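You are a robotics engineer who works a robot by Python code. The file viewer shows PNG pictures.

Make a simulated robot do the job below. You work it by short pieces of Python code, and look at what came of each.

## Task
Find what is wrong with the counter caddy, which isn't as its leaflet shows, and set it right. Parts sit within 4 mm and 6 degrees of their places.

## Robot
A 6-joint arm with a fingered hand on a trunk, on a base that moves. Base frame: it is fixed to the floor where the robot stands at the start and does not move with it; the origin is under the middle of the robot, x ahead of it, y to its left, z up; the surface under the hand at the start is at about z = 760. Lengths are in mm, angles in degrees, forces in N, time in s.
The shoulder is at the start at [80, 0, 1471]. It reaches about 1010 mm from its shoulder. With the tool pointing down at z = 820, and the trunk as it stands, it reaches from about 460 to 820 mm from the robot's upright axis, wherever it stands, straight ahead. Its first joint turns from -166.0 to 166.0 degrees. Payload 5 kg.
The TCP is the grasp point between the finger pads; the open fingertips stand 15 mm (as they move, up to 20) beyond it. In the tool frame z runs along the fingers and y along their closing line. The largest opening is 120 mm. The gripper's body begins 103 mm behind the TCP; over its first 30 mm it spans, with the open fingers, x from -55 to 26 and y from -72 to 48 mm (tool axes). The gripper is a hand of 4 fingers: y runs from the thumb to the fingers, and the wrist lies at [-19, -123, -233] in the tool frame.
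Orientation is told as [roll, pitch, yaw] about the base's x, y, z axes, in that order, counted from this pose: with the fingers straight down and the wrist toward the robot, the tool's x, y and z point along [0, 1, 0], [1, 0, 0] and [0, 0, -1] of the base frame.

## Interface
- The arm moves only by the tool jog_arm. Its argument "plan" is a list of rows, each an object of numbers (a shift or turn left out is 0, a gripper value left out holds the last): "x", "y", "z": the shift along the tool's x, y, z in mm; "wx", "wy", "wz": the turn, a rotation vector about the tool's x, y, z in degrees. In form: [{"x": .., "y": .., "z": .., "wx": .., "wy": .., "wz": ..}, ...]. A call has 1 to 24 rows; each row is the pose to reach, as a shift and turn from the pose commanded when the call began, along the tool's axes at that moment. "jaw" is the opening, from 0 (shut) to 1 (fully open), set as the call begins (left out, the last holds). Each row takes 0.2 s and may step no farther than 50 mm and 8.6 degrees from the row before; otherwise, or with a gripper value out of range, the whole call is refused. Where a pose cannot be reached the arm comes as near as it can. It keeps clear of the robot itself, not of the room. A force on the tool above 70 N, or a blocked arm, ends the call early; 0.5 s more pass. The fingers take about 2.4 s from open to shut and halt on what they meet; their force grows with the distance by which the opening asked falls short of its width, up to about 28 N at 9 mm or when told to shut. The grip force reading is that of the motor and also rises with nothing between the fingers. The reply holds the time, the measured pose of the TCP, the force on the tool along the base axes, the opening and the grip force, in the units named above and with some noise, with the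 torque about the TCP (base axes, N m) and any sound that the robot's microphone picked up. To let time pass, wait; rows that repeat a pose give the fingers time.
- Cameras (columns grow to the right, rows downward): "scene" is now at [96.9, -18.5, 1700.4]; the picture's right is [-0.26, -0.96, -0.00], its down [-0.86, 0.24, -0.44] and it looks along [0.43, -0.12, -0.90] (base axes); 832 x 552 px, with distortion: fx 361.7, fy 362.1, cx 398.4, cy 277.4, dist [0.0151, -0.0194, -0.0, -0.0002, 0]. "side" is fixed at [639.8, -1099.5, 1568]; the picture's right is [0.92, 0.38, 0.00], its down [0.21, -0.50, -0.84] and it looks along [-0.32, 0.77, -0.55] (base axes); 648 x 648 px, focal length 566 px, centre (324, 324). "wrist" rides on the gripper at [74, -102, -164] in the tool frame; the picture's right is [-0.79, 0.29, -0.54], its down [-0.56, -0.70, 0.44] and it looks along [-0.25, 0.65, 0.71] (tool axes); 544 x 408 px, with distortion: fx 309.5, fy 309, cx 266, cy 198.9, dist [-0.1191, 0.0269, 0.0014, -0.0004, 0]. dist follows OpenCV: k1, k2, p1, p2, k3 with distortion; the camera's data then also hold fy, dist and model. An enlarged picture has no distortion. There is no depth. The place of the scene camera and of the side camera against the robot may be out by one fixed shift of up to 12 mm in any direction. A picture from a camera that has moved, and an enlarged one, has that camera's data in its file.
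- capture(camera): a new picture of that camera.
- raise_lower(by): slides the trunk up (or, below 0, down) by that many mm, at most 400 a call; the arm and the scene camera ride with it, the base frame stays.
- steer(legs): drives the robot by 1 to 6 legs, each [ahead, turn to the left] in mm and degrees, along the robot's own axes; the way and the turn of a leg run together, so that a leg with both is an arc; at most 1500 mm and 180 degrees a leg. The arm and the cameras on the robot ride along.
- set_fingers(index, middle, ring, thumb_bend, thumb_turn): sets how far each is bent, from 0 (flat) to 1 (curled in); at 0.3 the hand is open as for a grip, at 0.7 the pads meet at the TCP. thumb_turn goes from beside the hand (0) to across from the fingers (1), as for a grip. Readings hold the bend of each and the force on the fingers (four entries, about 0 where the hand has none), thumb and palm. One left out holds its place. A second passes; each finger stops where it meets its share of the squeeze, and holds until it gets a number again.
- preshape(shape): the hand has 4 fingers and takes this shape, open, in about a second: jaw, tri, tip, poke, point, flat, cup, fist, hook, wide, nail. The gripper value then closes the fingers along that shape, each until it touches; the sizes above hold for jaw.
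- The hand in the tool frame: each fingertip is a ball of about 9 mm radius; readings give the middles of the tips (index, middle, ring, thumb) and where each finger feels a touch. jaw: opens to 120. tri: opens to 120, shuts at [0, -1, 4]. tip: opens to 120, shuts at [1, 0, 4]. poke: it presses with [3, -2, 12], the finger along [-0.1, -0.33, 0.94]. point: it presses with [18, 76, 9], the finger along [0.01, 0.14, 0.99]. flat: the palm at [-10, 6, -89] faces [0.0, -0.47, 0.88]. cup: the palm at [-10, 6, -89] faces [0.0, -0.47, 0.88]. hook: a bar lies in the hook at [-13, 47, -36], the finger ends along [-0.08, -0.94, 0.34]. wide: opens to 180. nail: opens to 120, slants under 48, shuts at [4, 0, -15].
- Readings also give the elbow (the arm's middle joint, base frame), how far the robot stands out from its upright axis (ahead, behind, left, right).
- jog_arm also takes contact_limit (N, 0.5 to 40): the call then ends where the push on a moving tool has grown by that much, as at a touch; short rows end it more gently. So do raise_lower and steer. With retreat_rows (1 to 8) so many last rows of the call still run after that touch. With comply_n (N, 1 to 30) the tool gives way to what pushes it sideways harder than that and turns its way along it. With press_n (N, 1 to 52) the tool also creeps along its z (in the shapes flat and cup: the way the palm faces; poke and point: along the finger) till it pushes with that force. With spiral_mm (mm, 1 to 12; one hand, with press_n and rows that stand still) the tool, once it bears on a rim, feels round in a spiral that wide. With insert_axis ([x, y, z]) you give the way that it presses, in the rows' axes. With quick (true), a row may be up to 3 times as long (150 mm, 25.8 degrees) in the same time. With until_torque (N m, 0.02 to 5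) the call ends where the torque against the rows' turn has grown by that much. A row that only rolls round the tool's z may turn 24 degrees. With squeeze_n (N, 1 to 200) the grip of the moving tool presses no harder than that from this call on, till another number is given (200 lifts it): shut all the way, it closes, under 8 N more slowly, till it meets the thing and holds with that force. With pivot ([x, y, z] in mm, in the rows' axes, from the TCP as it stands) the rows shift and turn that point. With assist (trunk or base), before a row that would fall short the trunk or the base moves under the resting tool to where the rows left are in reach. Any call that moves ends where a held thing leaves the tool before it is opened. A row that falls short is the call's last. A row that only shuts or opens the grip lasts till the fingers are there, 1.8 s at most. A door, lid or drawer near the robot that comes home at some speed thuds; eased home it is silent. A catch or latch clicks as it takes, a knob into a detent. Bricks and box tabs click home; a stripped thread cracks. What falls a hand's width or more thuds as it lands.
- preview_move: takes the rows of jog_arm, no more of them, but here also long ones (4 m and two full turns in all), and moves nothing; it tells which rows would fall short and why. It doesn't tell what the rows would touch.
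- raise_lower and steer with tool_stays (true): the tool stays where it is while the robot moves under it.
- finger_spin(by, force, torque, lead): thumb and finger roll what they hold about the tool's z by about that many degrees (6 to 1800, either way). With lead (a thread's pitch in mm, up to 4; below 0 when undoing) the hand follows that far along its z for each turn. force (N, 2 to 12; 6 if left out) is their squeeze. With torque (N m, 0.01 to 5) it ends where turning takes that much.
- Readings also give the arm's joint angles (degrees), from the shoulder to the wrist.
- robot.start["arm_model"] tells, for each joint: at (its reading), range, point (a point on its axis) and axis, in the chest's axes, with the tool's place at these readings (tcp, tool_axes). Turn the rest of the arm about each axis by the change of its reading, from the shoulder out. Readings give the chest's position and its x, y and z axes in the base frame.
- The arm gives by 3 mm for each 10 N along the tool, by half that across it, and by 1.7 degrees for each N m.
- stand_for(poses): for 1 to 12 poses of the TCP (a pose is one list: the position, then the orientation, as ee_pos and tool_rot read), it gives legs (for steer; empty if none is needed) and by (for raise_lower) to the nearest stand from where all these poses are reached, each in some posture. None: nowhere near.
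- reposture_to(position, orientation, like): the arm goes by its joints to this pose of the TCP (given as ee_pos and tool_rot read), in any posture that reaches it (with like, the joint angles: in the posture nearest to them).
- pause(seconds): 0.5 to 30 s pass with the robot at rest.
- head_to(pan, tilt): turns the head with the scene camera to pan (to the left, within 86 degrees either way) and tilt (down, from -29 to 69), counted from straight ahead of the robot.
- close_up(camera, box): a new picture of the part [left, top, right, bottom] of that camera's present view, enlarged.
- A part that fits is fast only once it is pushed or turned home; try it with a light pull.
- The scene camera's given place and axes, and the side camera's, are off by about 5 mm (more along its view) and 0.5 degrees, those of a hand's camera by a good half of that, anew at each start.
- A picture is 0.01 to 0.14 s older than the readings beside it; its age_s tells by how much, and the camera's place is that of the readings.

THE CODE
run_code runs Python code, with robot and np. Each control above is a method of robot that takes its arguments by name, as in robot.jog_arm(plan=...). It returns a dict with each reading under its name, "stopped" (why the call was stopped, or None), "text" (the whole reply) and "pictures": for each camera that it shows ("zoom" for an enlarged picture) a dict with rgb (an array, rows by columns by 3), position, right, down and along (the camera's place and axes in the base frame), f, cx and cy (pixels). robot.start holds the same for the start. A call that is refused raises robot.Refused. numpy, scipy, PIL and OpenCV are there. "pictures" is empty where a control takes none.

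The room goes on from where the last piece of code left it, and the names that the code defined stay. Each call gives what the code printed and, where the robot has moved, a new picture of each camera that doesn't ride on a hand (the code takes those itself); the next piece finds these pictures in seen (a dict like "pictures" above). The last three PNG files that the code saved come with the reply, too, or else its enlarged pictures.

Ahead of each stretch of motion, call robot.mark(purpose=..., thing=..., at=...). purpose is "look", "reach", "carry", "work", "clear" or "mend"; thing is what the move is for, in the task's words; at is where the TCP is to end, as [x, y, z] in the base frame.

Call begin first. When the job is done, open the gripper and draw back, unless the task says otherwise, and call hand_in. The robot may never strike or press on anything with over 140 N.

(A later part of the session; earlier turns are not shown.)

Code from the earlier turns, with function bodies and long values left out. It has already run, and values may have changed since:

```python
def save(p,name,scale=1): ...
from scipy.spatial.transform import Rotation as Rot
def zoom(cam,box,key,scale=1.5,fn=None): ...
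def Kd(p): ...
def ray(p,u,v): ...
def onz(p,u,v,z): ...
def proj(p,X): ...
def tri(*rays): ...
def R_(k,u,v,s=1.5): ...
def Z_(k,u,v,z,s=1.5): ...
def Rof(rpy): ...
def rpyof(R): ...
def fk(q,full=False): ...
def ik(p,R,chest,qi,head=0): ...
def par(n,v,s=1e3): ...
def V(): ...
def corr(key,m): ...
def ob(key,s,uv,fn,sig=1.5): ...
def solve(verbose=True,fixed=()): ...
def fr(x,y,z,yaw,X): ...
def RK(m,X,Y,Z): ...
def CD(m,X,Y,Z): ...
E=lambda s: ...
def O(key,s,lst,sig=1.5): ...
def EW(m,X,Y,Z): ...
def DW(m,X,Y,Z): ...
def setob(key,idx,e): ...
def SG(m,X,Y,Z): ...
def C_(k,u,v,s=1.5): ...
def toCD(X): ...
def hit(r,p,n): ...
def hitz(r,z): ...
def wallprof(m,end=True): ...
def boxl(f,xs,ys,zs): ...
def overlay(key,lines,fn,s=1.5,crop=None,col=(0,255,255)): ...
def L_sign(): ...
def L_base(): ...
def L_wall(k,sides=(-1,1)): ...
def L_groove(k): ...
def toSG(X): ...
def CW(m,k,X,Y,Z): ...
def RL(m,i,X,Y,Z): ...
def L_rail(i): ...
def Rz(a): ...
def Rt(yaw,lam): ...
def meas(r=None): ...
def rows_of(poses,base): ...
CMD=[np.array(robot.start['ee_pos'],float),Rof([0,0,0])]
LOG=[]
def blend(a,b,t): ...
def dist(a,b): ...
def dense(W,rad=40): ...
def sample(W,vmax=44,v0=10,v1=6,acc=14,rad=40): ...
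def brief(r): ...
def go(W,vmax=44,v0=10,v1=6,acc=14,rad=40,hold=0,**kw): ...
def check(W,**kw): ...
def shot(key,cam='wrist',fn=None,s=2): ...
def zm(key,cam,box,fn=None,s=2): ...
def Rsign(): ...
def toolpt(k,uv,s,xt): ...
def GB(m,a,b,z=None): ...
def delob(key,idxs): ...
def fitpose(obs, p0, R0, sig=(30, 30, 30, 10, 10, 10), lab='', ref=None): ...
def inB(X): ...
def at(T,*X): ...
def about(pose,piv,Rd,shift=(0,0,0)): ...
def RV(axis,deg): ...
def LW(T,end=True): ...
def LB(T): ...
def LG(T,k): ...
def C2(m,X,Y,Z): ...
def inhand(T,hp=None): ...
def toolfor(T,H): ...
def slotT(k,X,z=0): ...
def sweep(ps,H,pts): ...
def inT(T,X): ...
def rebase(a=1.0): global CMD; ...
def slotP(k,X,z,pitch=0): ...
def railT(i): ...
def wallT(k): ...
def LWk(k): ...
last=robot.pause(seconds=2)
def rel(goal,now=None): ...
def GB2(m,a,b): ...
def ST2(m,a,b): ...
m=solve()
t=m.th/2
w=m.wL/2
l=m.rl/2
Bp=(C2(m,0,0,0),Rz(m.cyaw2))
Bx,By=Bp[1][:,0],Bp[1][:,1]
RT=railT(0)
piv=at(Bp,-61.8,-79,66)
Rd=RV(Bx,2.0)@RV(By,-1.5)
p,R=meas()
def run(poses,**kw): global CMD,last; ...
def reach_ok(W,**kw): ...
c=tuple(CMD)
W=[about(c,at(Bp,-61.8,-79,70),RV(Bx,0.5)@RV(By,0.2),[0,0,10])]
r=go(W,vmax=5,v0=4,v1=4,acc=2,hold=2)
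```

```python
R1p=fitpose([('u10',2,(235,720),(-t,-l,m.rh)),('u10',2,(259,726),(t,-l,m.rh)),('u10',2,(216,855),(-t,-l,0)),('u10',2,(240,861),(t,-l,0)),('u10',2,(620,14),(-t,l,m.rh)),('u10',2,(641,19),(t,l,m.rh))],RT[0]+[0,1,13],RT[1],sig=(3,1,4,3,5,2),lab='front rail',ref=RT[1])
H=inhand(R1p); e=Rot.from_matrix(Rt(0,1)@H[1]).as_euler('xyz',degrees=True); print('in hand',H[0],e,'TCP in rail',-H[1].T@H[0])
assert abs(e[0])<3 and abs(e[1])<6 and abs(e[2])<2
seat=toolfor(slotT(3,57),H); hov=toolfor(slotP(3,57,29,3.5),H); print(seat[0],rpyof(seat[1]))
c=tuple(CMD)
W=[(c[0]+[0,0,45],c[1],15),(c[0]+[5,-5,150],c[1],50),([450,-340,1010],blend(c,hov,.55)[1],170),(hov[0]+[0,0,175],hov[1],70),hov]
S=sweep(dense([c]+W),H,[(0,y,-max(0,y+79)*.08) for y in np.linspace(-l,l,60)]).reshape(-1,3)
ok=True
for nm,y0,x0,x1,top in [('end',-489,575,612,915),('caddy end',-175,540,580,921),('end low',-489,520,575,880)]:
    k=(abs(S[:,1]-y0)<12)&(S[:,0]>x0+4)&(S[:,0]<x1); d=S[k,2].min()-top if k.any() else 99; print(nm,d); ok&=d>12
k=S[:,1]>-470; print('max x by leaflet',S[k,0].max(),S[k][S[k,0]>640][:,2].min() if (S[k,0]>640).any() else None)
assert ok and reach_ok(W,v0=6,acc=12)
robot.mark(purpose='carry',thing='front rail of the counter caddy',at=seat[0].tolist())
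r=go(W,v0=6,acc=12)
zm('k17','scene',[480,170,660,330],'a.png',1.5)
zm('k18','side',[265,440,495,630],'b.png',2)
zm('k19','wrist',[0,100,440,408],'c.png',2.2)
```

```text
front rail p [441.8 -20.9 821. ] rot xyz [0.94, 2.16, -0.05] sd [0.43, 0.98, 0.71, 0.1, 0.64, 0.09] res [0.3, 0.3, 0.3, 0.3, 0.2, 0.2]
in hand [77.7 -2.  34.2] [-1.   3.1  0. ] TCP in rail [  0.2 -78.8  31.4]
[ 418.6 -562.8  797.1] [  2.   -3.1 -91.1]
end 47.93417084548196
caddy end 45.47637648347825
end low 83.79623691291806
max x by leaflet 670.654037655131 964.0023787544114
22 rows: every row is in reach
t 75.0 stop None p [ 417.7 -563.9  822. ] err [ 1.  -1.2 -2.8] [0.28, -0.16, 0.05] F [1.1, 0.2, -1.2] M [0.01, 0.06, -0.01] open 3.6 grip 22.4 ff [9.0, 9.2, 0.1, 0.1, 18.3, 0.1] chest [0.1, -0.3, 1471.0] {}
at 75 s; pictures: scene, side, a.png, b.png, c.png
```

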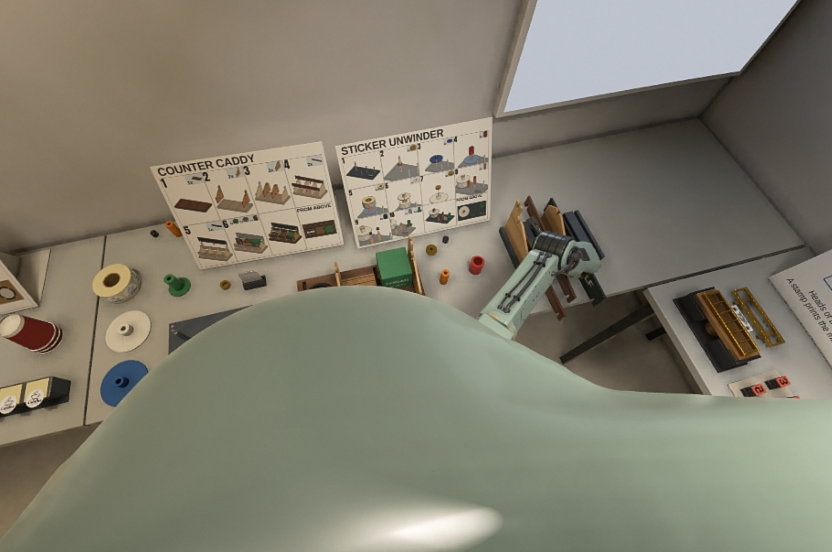

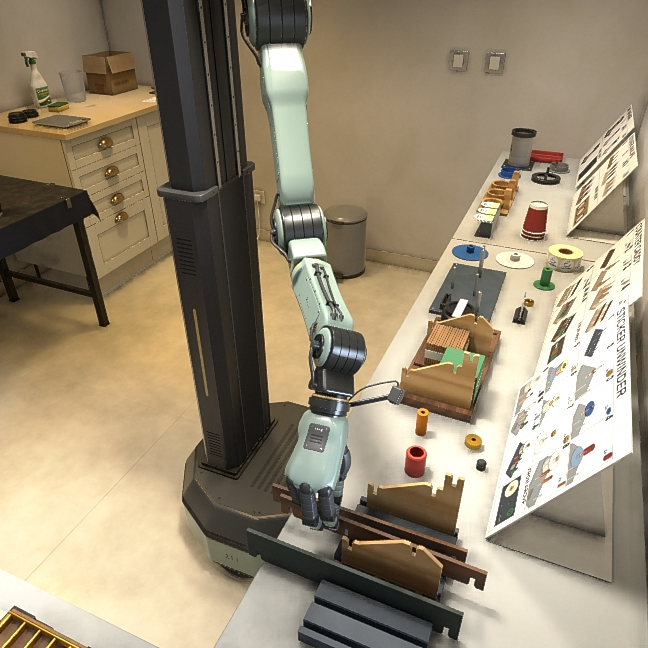

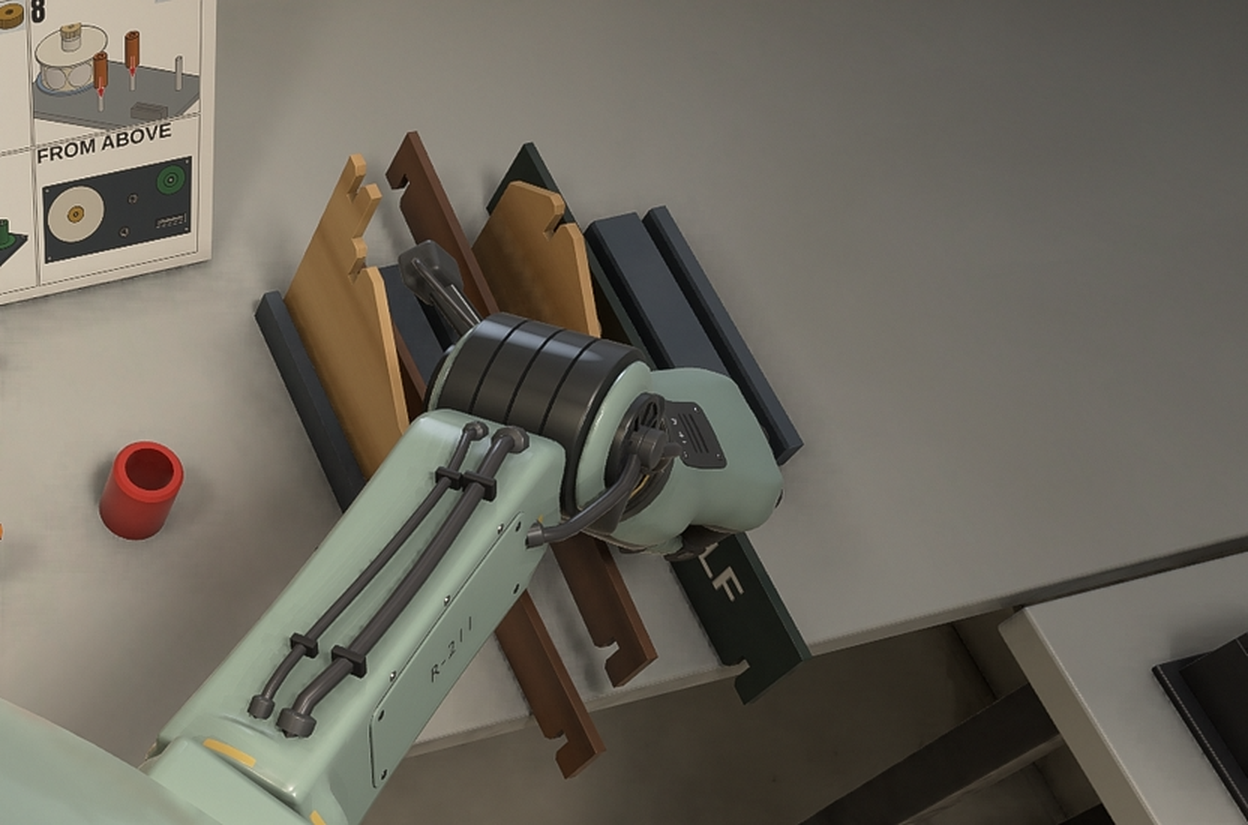

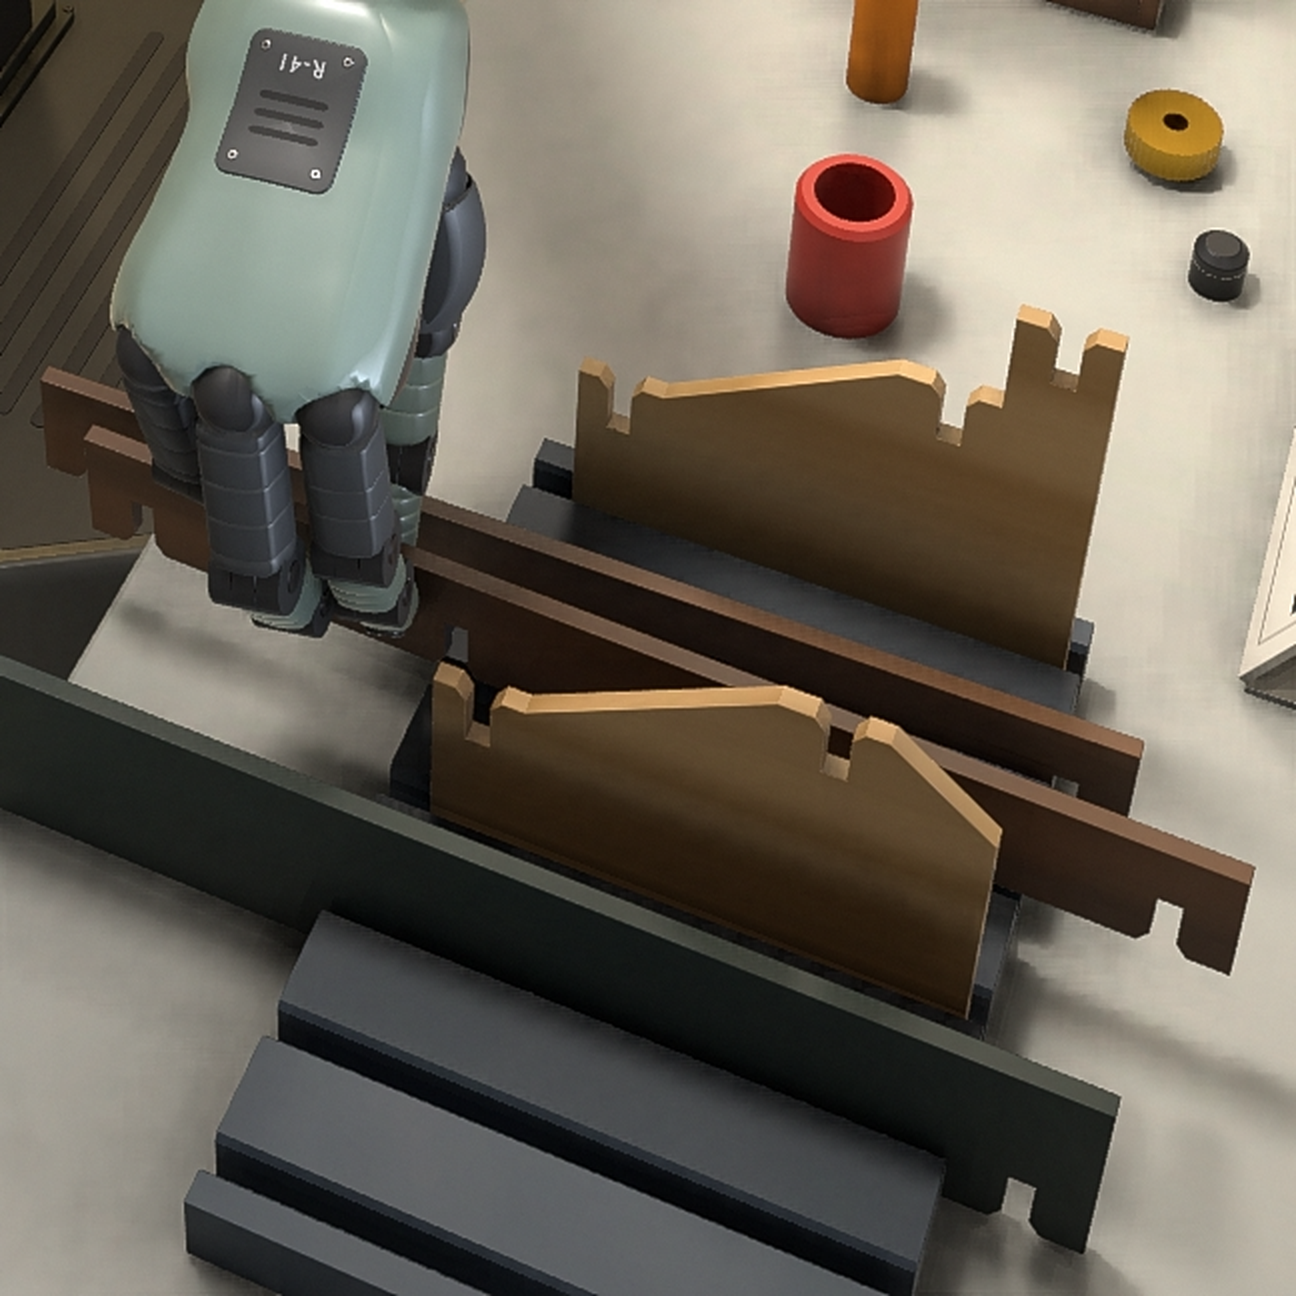

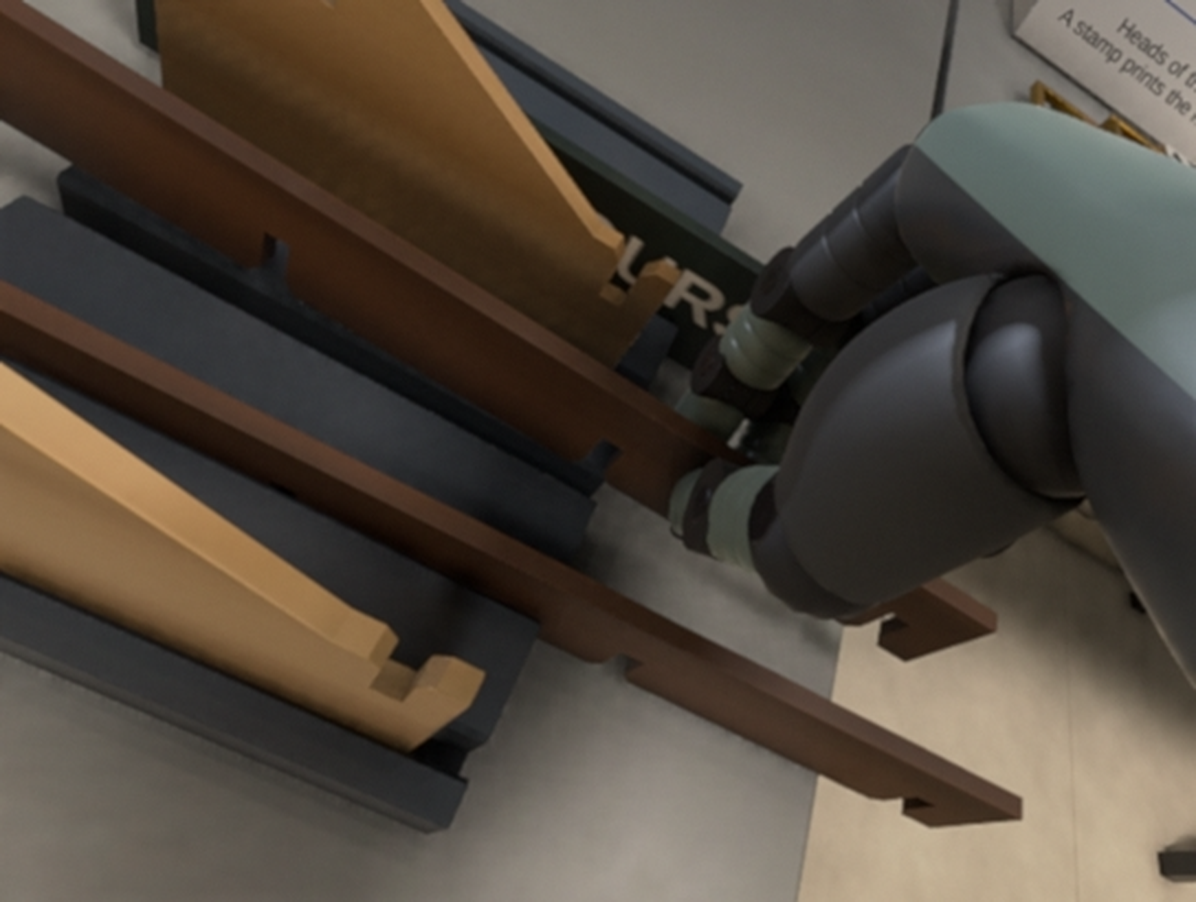

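```python
T3=slotT(3,57)
R1p=fitpose([('k17',1.5,(409,133),(-t,l,m.rh)),('k17',1.5,(417,131),(t,l,m.rh)),('k17',1.5,(386,172),(-t,l,0)),('k17',1.5,(650,660),(-t,-l,m.rh)),('k17',1.5,(658,657),(t,-l,m.rh)),('k17',1.5,(615,687),(-t,-l,0)),
 ('k18',2,(85,438),(t,-l,m.rh)),('k18',2,(92,527),(t,-l,0)),('k18',2,(1248,885),(t,l,m.rh)),('k18',2,(1254,867),(-t,l,m.rh)),('k18',2,(1229,975),(t,l,0)),
 ('k19',2.2,(996,631),(-t,-l,m.rh),3),('k19',2.2,(997,613),(t,-l,m.rh),3),('k19',2.2,(906,661),(-t,-l,0),3),('k19',2.2,(266,232),(-t,.5*m.sp+m.nw/2,m.nd),3),('k19',2.2,(289,245),(-t,.5*m.sp-m.nw/2,m.nd),3)],*slotP(3,57,27,3),lab='rail',ref=T3[1])
print('bottom edge in slot frame',[inT(T3,at(R1p,0,y,0)) for y in (-l,-57,0,112,l)],'rack top',m.rH-m.rf)
H=inhand(R1p); e=Rot.from_matrix(Rt(0,1)@H[1]).as_euler('xyz',degrees=True); print('in hand',H[0],e,'TCP in rail',-H[1].T@H[0])
assert abs(inT(T3,at(R1p,0,-57,0))[0])<4 and abs(e[2])<3
W=[rel(toolfor(slotP(3,57,20,2),H))+(3,),rel(toolfor(slotP(3,57,8,2),H))+(4,),rel(toolfor(slotP(3,57,0.3,-.8),H))]
print([x[0] for x in W])
robot.mark(purpose='carry',thing='front rail of the counter caddy',at=W[-1][0].tolist())
r=go(W,vmax=7,v0=6,v1=3,acc=3,contact_limit=6)
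zm('k20','side',[265,440,495,630],'b.png',1.6)
zm('k21','wrist',[0,100,440,408],'c.png',2)
```

```text
rail p [ 497.3 -566.9  792.8] rot xyz [0.7, -0.89, -2.11] sd [0.2, 0.38, 0.33, 0.69, 0.12, 0.09] res [0.2, 0.5, 1.3, 0.9, 0.8, 1.1, 1.4, 0.5, 1.1, 0.5, 0.5, 1.0, 0.9, 0.7, 1.6, 0.7]
bottom edge in slot frame [array([  -3.2, -167.4,   24.5]), array([  0.9, -57. ,  26.2]), array([ 3. , -0.1, 27.1]), array([  7.1, 111.8,  28.8]), array([  9.2, 167.3,  29.7])] rack top 18.104607562714758
in hand [76.3 -0.1 37. ] [-3.9  3.3 -2.2] TCP in rail [  0.9 -79.2  30.5]
[array([ 416.2, -562.3,  818.1]), array([ 416.2, -562.3,  806.1]), array([ 417.7, -562.3,  799.5])]
t 76.9 stop None p [ 418.4 -562.5  798.2] err [ 0.7 -0.2 -1.3] [0.15, -0.26, 0.25] F [0.1, -0.8, -0.6] M [-0.03, 0.01, -0.05] open 3.6 grip 21.8 ff [9.6, 9.4, 0.0, 0.0, 18.4, 0.0] chest [-0.0, -0.4, 1471.0] {}
at 77 s; pictures: scene, side, b.png, c.png
```

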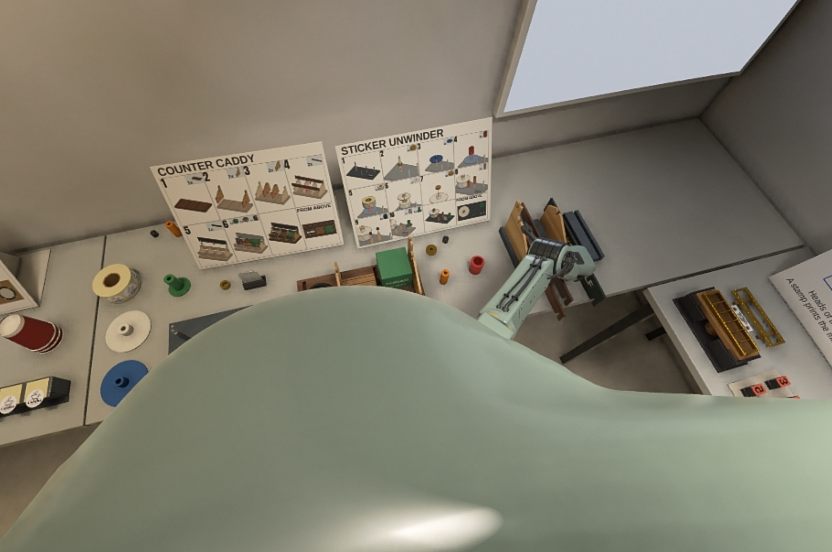

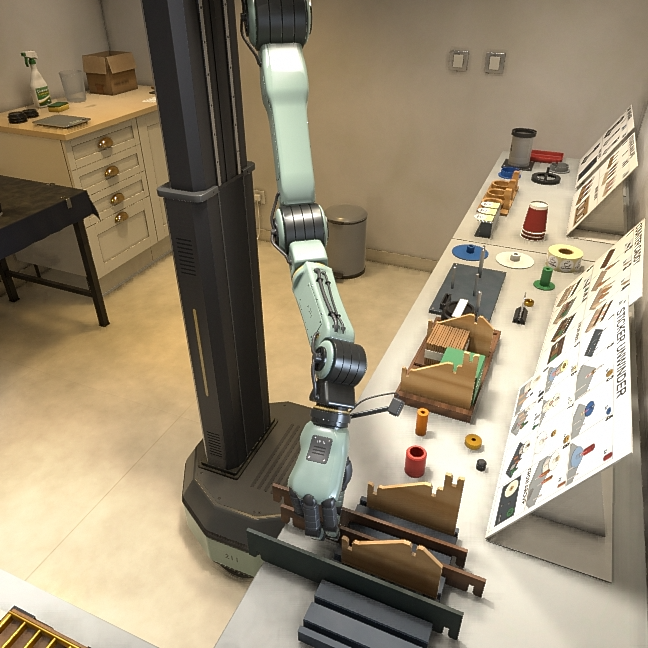

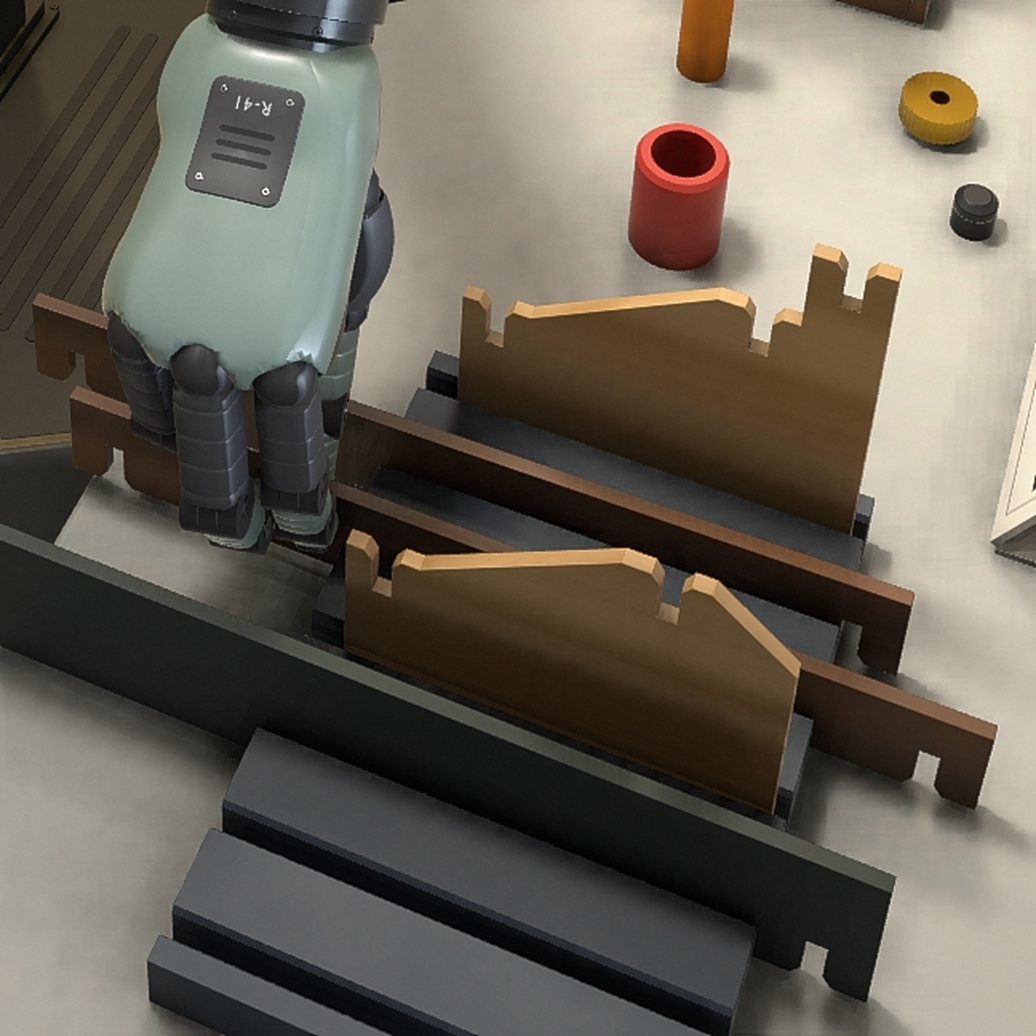

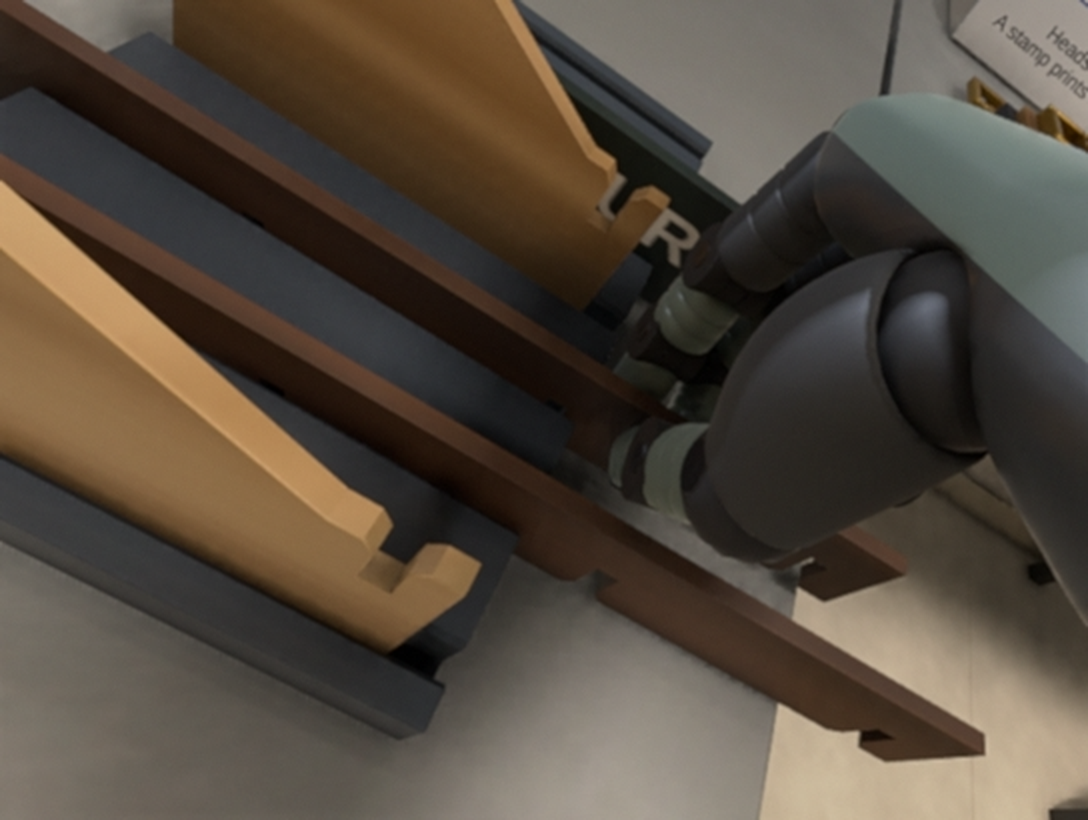

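```python
FRONT_RACK=meas()
def Rgrip(Rpart,lam,tilt=0): # Rpart: board lying along its own X; fingers on its -Y side
    return Rpart@Rz(-90)@RV([0,1,0],tilt)@Rt(0,lam)
ET=(RK(m,m.eX,m.eY,m.rf),Rz(m.ryaw))
Rg=Rgrip(ET[1],28,-2); pg=at(ET,55.5,0,110.3)-Rg@np.array([0,-1.0,4.0]); pre=pg-Rg[:,2]*55
print(pg,pre,rpyof(Rg))
He=inhand(ET,(pg,Rg))
for z in (12,45,110,150):
    tg=toolfor((at(Bp,0,1.5*m.sp,m.bf+z),Bp[1]),He); print(z,tg[0],robot.preview_move(plan=rows_of([tg],CMD))['text'].split('\n')[0], ik(*tg,last['chest position'],[-30,10,0,100,-45,-100,120])[0])
c=tuple(CMD)
robot.mark(purpose='clear',thing='front rail of the counter caddy',at=(c[0]+[0,0,60]).tolist())
run([c],jaw=0.11)
go([(c[0]+[0,0,45],c[1])],v0=8,v1=20,acc=10)
rebase(.6); c=tuple(CMD)
robot.mark(purpose='reach',thing='spare end wall of the counter caddy',at=pg.tolist())
W=[(c[0]+[15,10,95],blend(c,(pg,Rg),.3)[1],60),(pre-Rg[:,2]*25+[0,0,5],Rg,25),(pre+Rg[:,2]*15,Rg)]
assert reach_ok(W)
r=go(W,v0=20,jaw=0.22); print(r['fingertips'])
zm('e1','wrist',[0,100,440,408]); 
overlay('e1',[[at(ET,x,s*t,z) for x,z in wallprof(m)] for s in (1,)],'a.png',2.2)
zm('e2','side',[370,400,500,530],'b.png',1.6)
```

```text
[ 584.7 -490.8  879.6] [ 558.9 -488.7  928.1] [ 28.  -2. -91.]
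12 [563.2 122.3 897.6] every row is in reach [ -35.4    9.     0.    89.9  -47.6 -100.9  127.9]
45 [563.2 122.3 930.6] every row is in reach [ -35.4    9.4    0.    95.   -48.5 -104.5  123.8]
110 [563.2 122.3 995.6] every row is in reach [ -35.4   11.5    0.   103.4  -51.1 -111.3  115.4]
150 [ 563.2  122.3 1035.6] every row is in reach [ -35.4   13.4    0.   107.8  -53.3 -115.   109.9]
t 78.4 stop None p [ 418.6 -562.4  798.5] err [ 0.9 -0.1 -1. ] [0.35, -0.35, 0.26] F [-0.6, -0.1, -0.3] M [-0.01, 0.03, 0.0] open 12.9 grip 0.0 ff [0.0, 0.1, 0.0, 0.0, 0.1, 0.0] chest [-0.0, -0.1, 1471.0] {}
t 79.5 stop None p [ 418.  -561.8  844.2] err [ 0.3  0.5 -0.3] [0.25, -0.46, 0.26] F [-0.5, -0.4, 0.6] M [0.01, 0.02, -0.02] open 12.7 grip 0.0 ff [0.0, 0.0, 0.1, 0.1, 0.1, 0.1] chest [-0.0, -0.1, 1471.0] {}
9 rows: every row is in reach
t 81.7 stop None p [ 566.4 -490.9  915.5] err [ 0.4 -1.6  0.6] [0.0, 0.1, 0.07] F [-0.6, 0.7, 0.4] M [-0.01, 0.03, 0.02] open 25.0 grip 0.0 ff [0.1, 0.1, 0.1, 0.0, 0.0, 0.1] chest [-0.0, 0.2, 1471.0] {}
[[10.8, 21.7, 5.0], [-10.9, 21.7, 4.1], [-33.3, -8.8, -66.3], [0.2, -22.8, 3.9]]
at 82 s; pictures: scene, side, a.png, b.png
```

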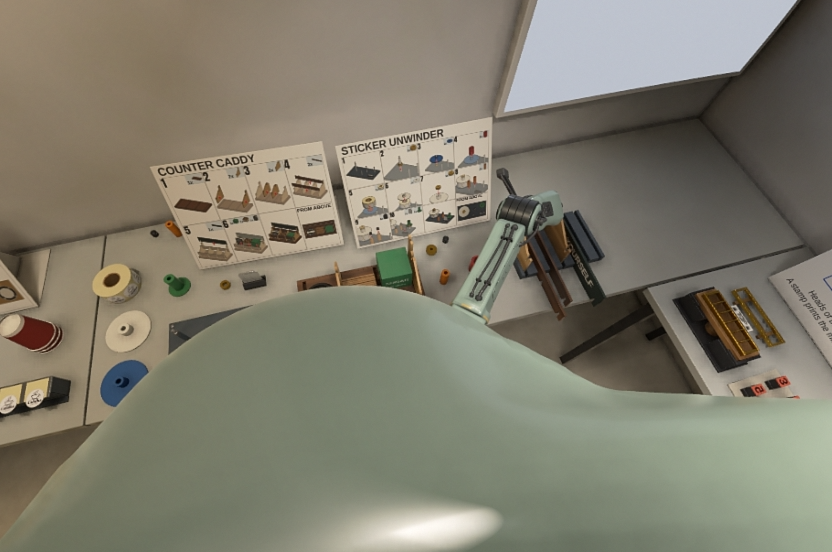

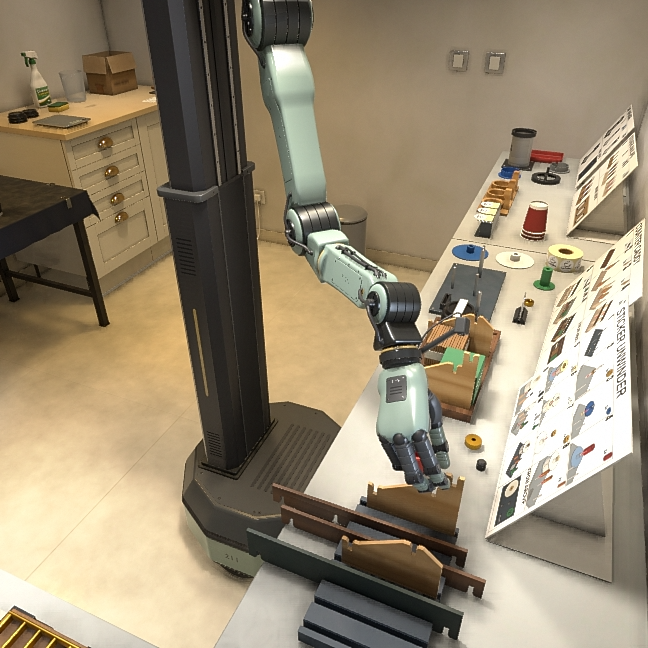

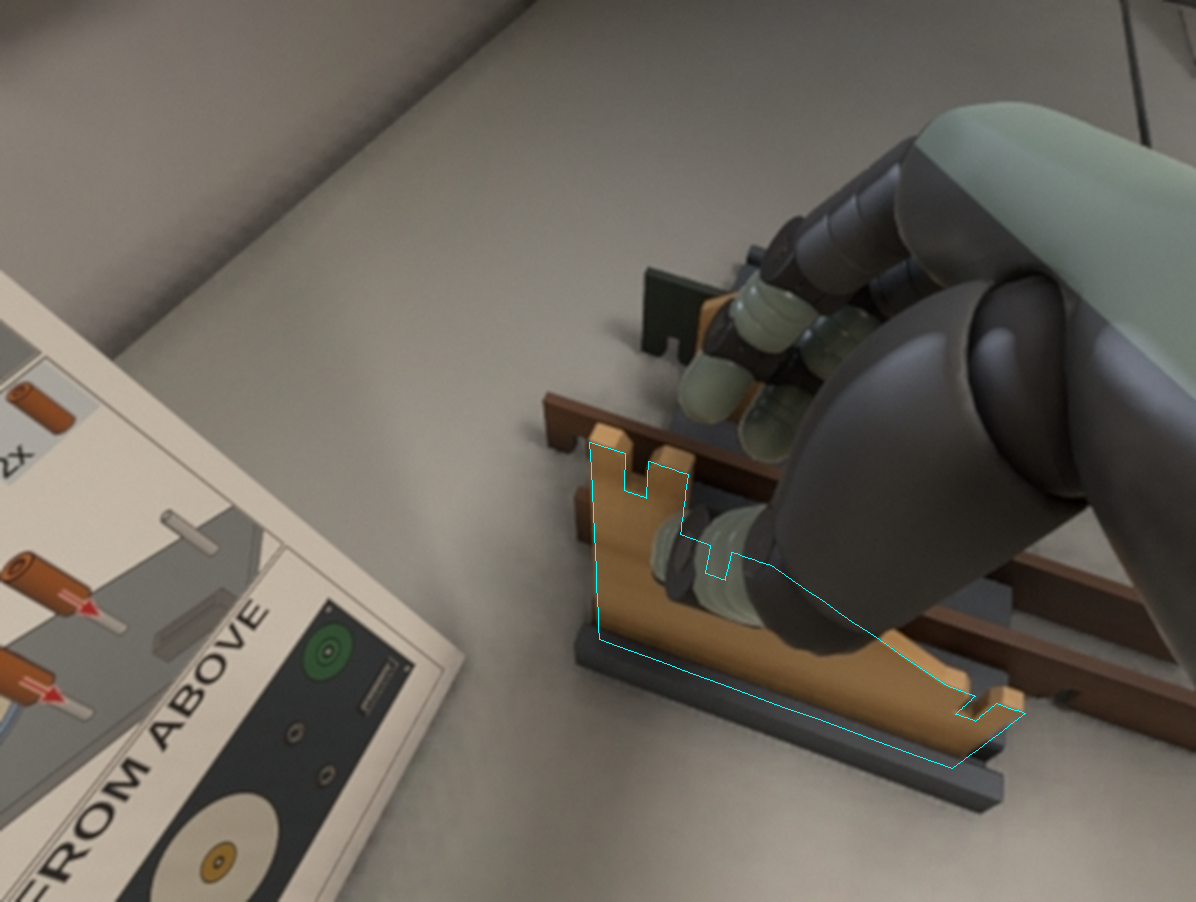

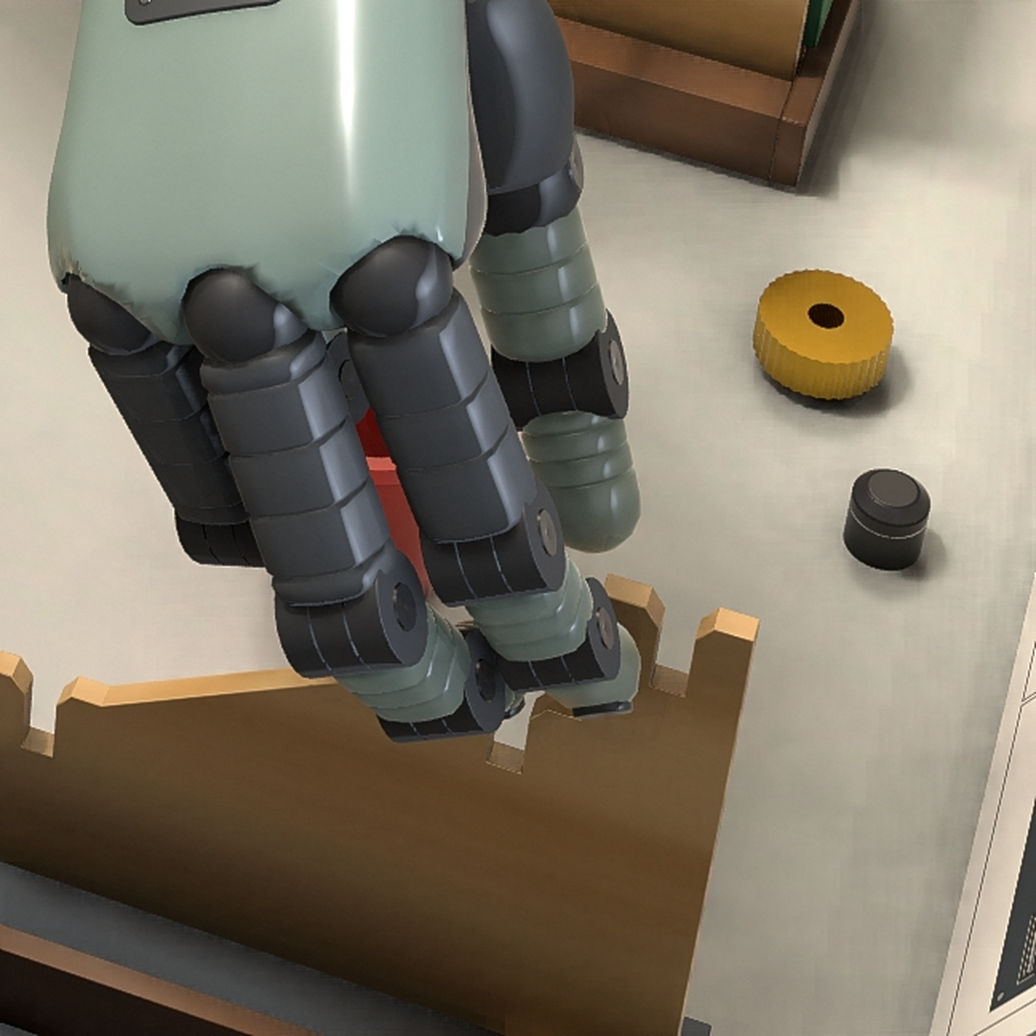

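```python
rebase(.7)
robot.mark(purpose='reach',thing='spare end wall of the counter caddy',at=pg.tolist())
go([(pg,Rg)],vmax=14,acc=6,v1=4)
r=run([tuple(CMD)]*2,jaw=0,squeeze_n=24); print(r.get('mean force'),r['fingertips'],r.get('touch'))
assert r['grasp_force']>15 and min(r['finger forces'][:2])>4
H=inhand(ET)
c=tuple(CMD)
def wallP(k,dX=0,dY=0,z=0,pitch=0):
    p,R=wallT(k); return about((p,R),p,RV(By,pitch),dX*Bx+dY*By+np.array([0,0,z]))
hov=toolfor(wallP(0,2,11,27,1.5),H); seat=toolfor(wallP(0),H)
W=[(c[0]+[0,0,35],c[1],12),([565,-480,985],c[1],50),([512,-260,1032],c[1],110),([535,60,1028],hov[1],60),(hov[0]+[0,2,105],hov[1],30),hov]
S=sweep(dense([c]+W),H,[(x,0,-5) for x in np.linspace(-w,w,31)]).reshape(-1,3)
SB=np.array([inB(s) for s in S])
def prof(X,end=True): return m.bf+np.interp(X,[-w,m.xs,m.xe,m.xt,m.xt+.01,w],[m.h1,m.h1,m.h2,m.h2,m.h3 if end else m.h2,m.h3 if end else m.hb],left=0,right=0)
def clear(SB,walls):
    out=[]
    for k in walls:
        s=abs(SB[:,1]-(1.5-k)*m.sp)<12
        if s.any(): out.append(round(float((SB[s,2]-np.maximum(prof(SB[s,0]+4,k in(0,3)),prof(SB[s,0],k in(0,3)))).min()),1))
    return out
cl=clear(SB,(1,3)); s=(SB[:,1]>55)&(SB[:,1]<152); cl.append((SB[s,2]-101).min()); print(cl)
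print('unwinder corner',hitz(C_('u10',473,188,2),m.tz+10))
assert min(cl)>8 and reach_ok(W,v0=6,acc=12)
robot.mark(purpose='carry',thing='spare end wall of the counter caddy',at=seat[0].tolist())
r=go(W,v0=6,acc=12)
zm('e3','wrist',[100,130,500,408],'a.png',2.2)
zm('e4','side',[415,255,535,375],'b.png',2)
zm('e5','scene',[255,215,385,301],'c.png',1.5)
```

```text
t 82.9 stop None p [ 584.5 -490.9  879.4] err [-0.2 -0.1 -0.2] [0.1, -0.0, 0.08] F [-1.0, 0.0, -0.6] M [-0.01, 0.0, 0.0] open 25.0 grip 0.1 ff [0.0, 0.1, 0.1, 0.0, 0.1, 0.0] chest [0.2, -0.1, 1471.0] {}
t 84.6 stop None p [ 584.1 -490.8  879. ] err [-0.6  0.  -0.6] [0.1, -0.0, 0.08] F [-0.3, -0.2, 0.1] M [-0.04, -0.03, -0.02] open 3.6 grip 24.0 ff [9.2, 8.4, 0.0, 0.1, 17.5, 0.0] chest [0.1, -0.2, 1471.0] {}
[0.17, 0.06, 0.18] [[11.0, 9.2, 3.0], [-11.0, 9.6, 4.1], [-33.0, -8.7, -68.9], [-0.9, -10.5, 3.1]] [[11.2, 2.4, 4.4], [-10.7, 2.0, 3.5], None, [0.6, -3.4, 3.4]]
[24.3, 27.1, np.float64(32.62284900808561)]
unwinder corner [404.7 191.5 771.8]
23 rows: every row is in reach
t 89.6 stop None p [570.1 132.5 910.6] err [ 2.2 -0.7  0. ] [-0.11, -0.3, 0.0] F [0.3, 0.7, -0.1] M [-0.02, -0.04, -0.05] open 1.5 grip 23.7 ff [11.1, 9.8, 0.0, 0.0, 21.1, 0.1] chest [0.1, -0.0, 1471.0] {}
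at 90 s; pictures: scene, side, a.png, b.png, c.png
```

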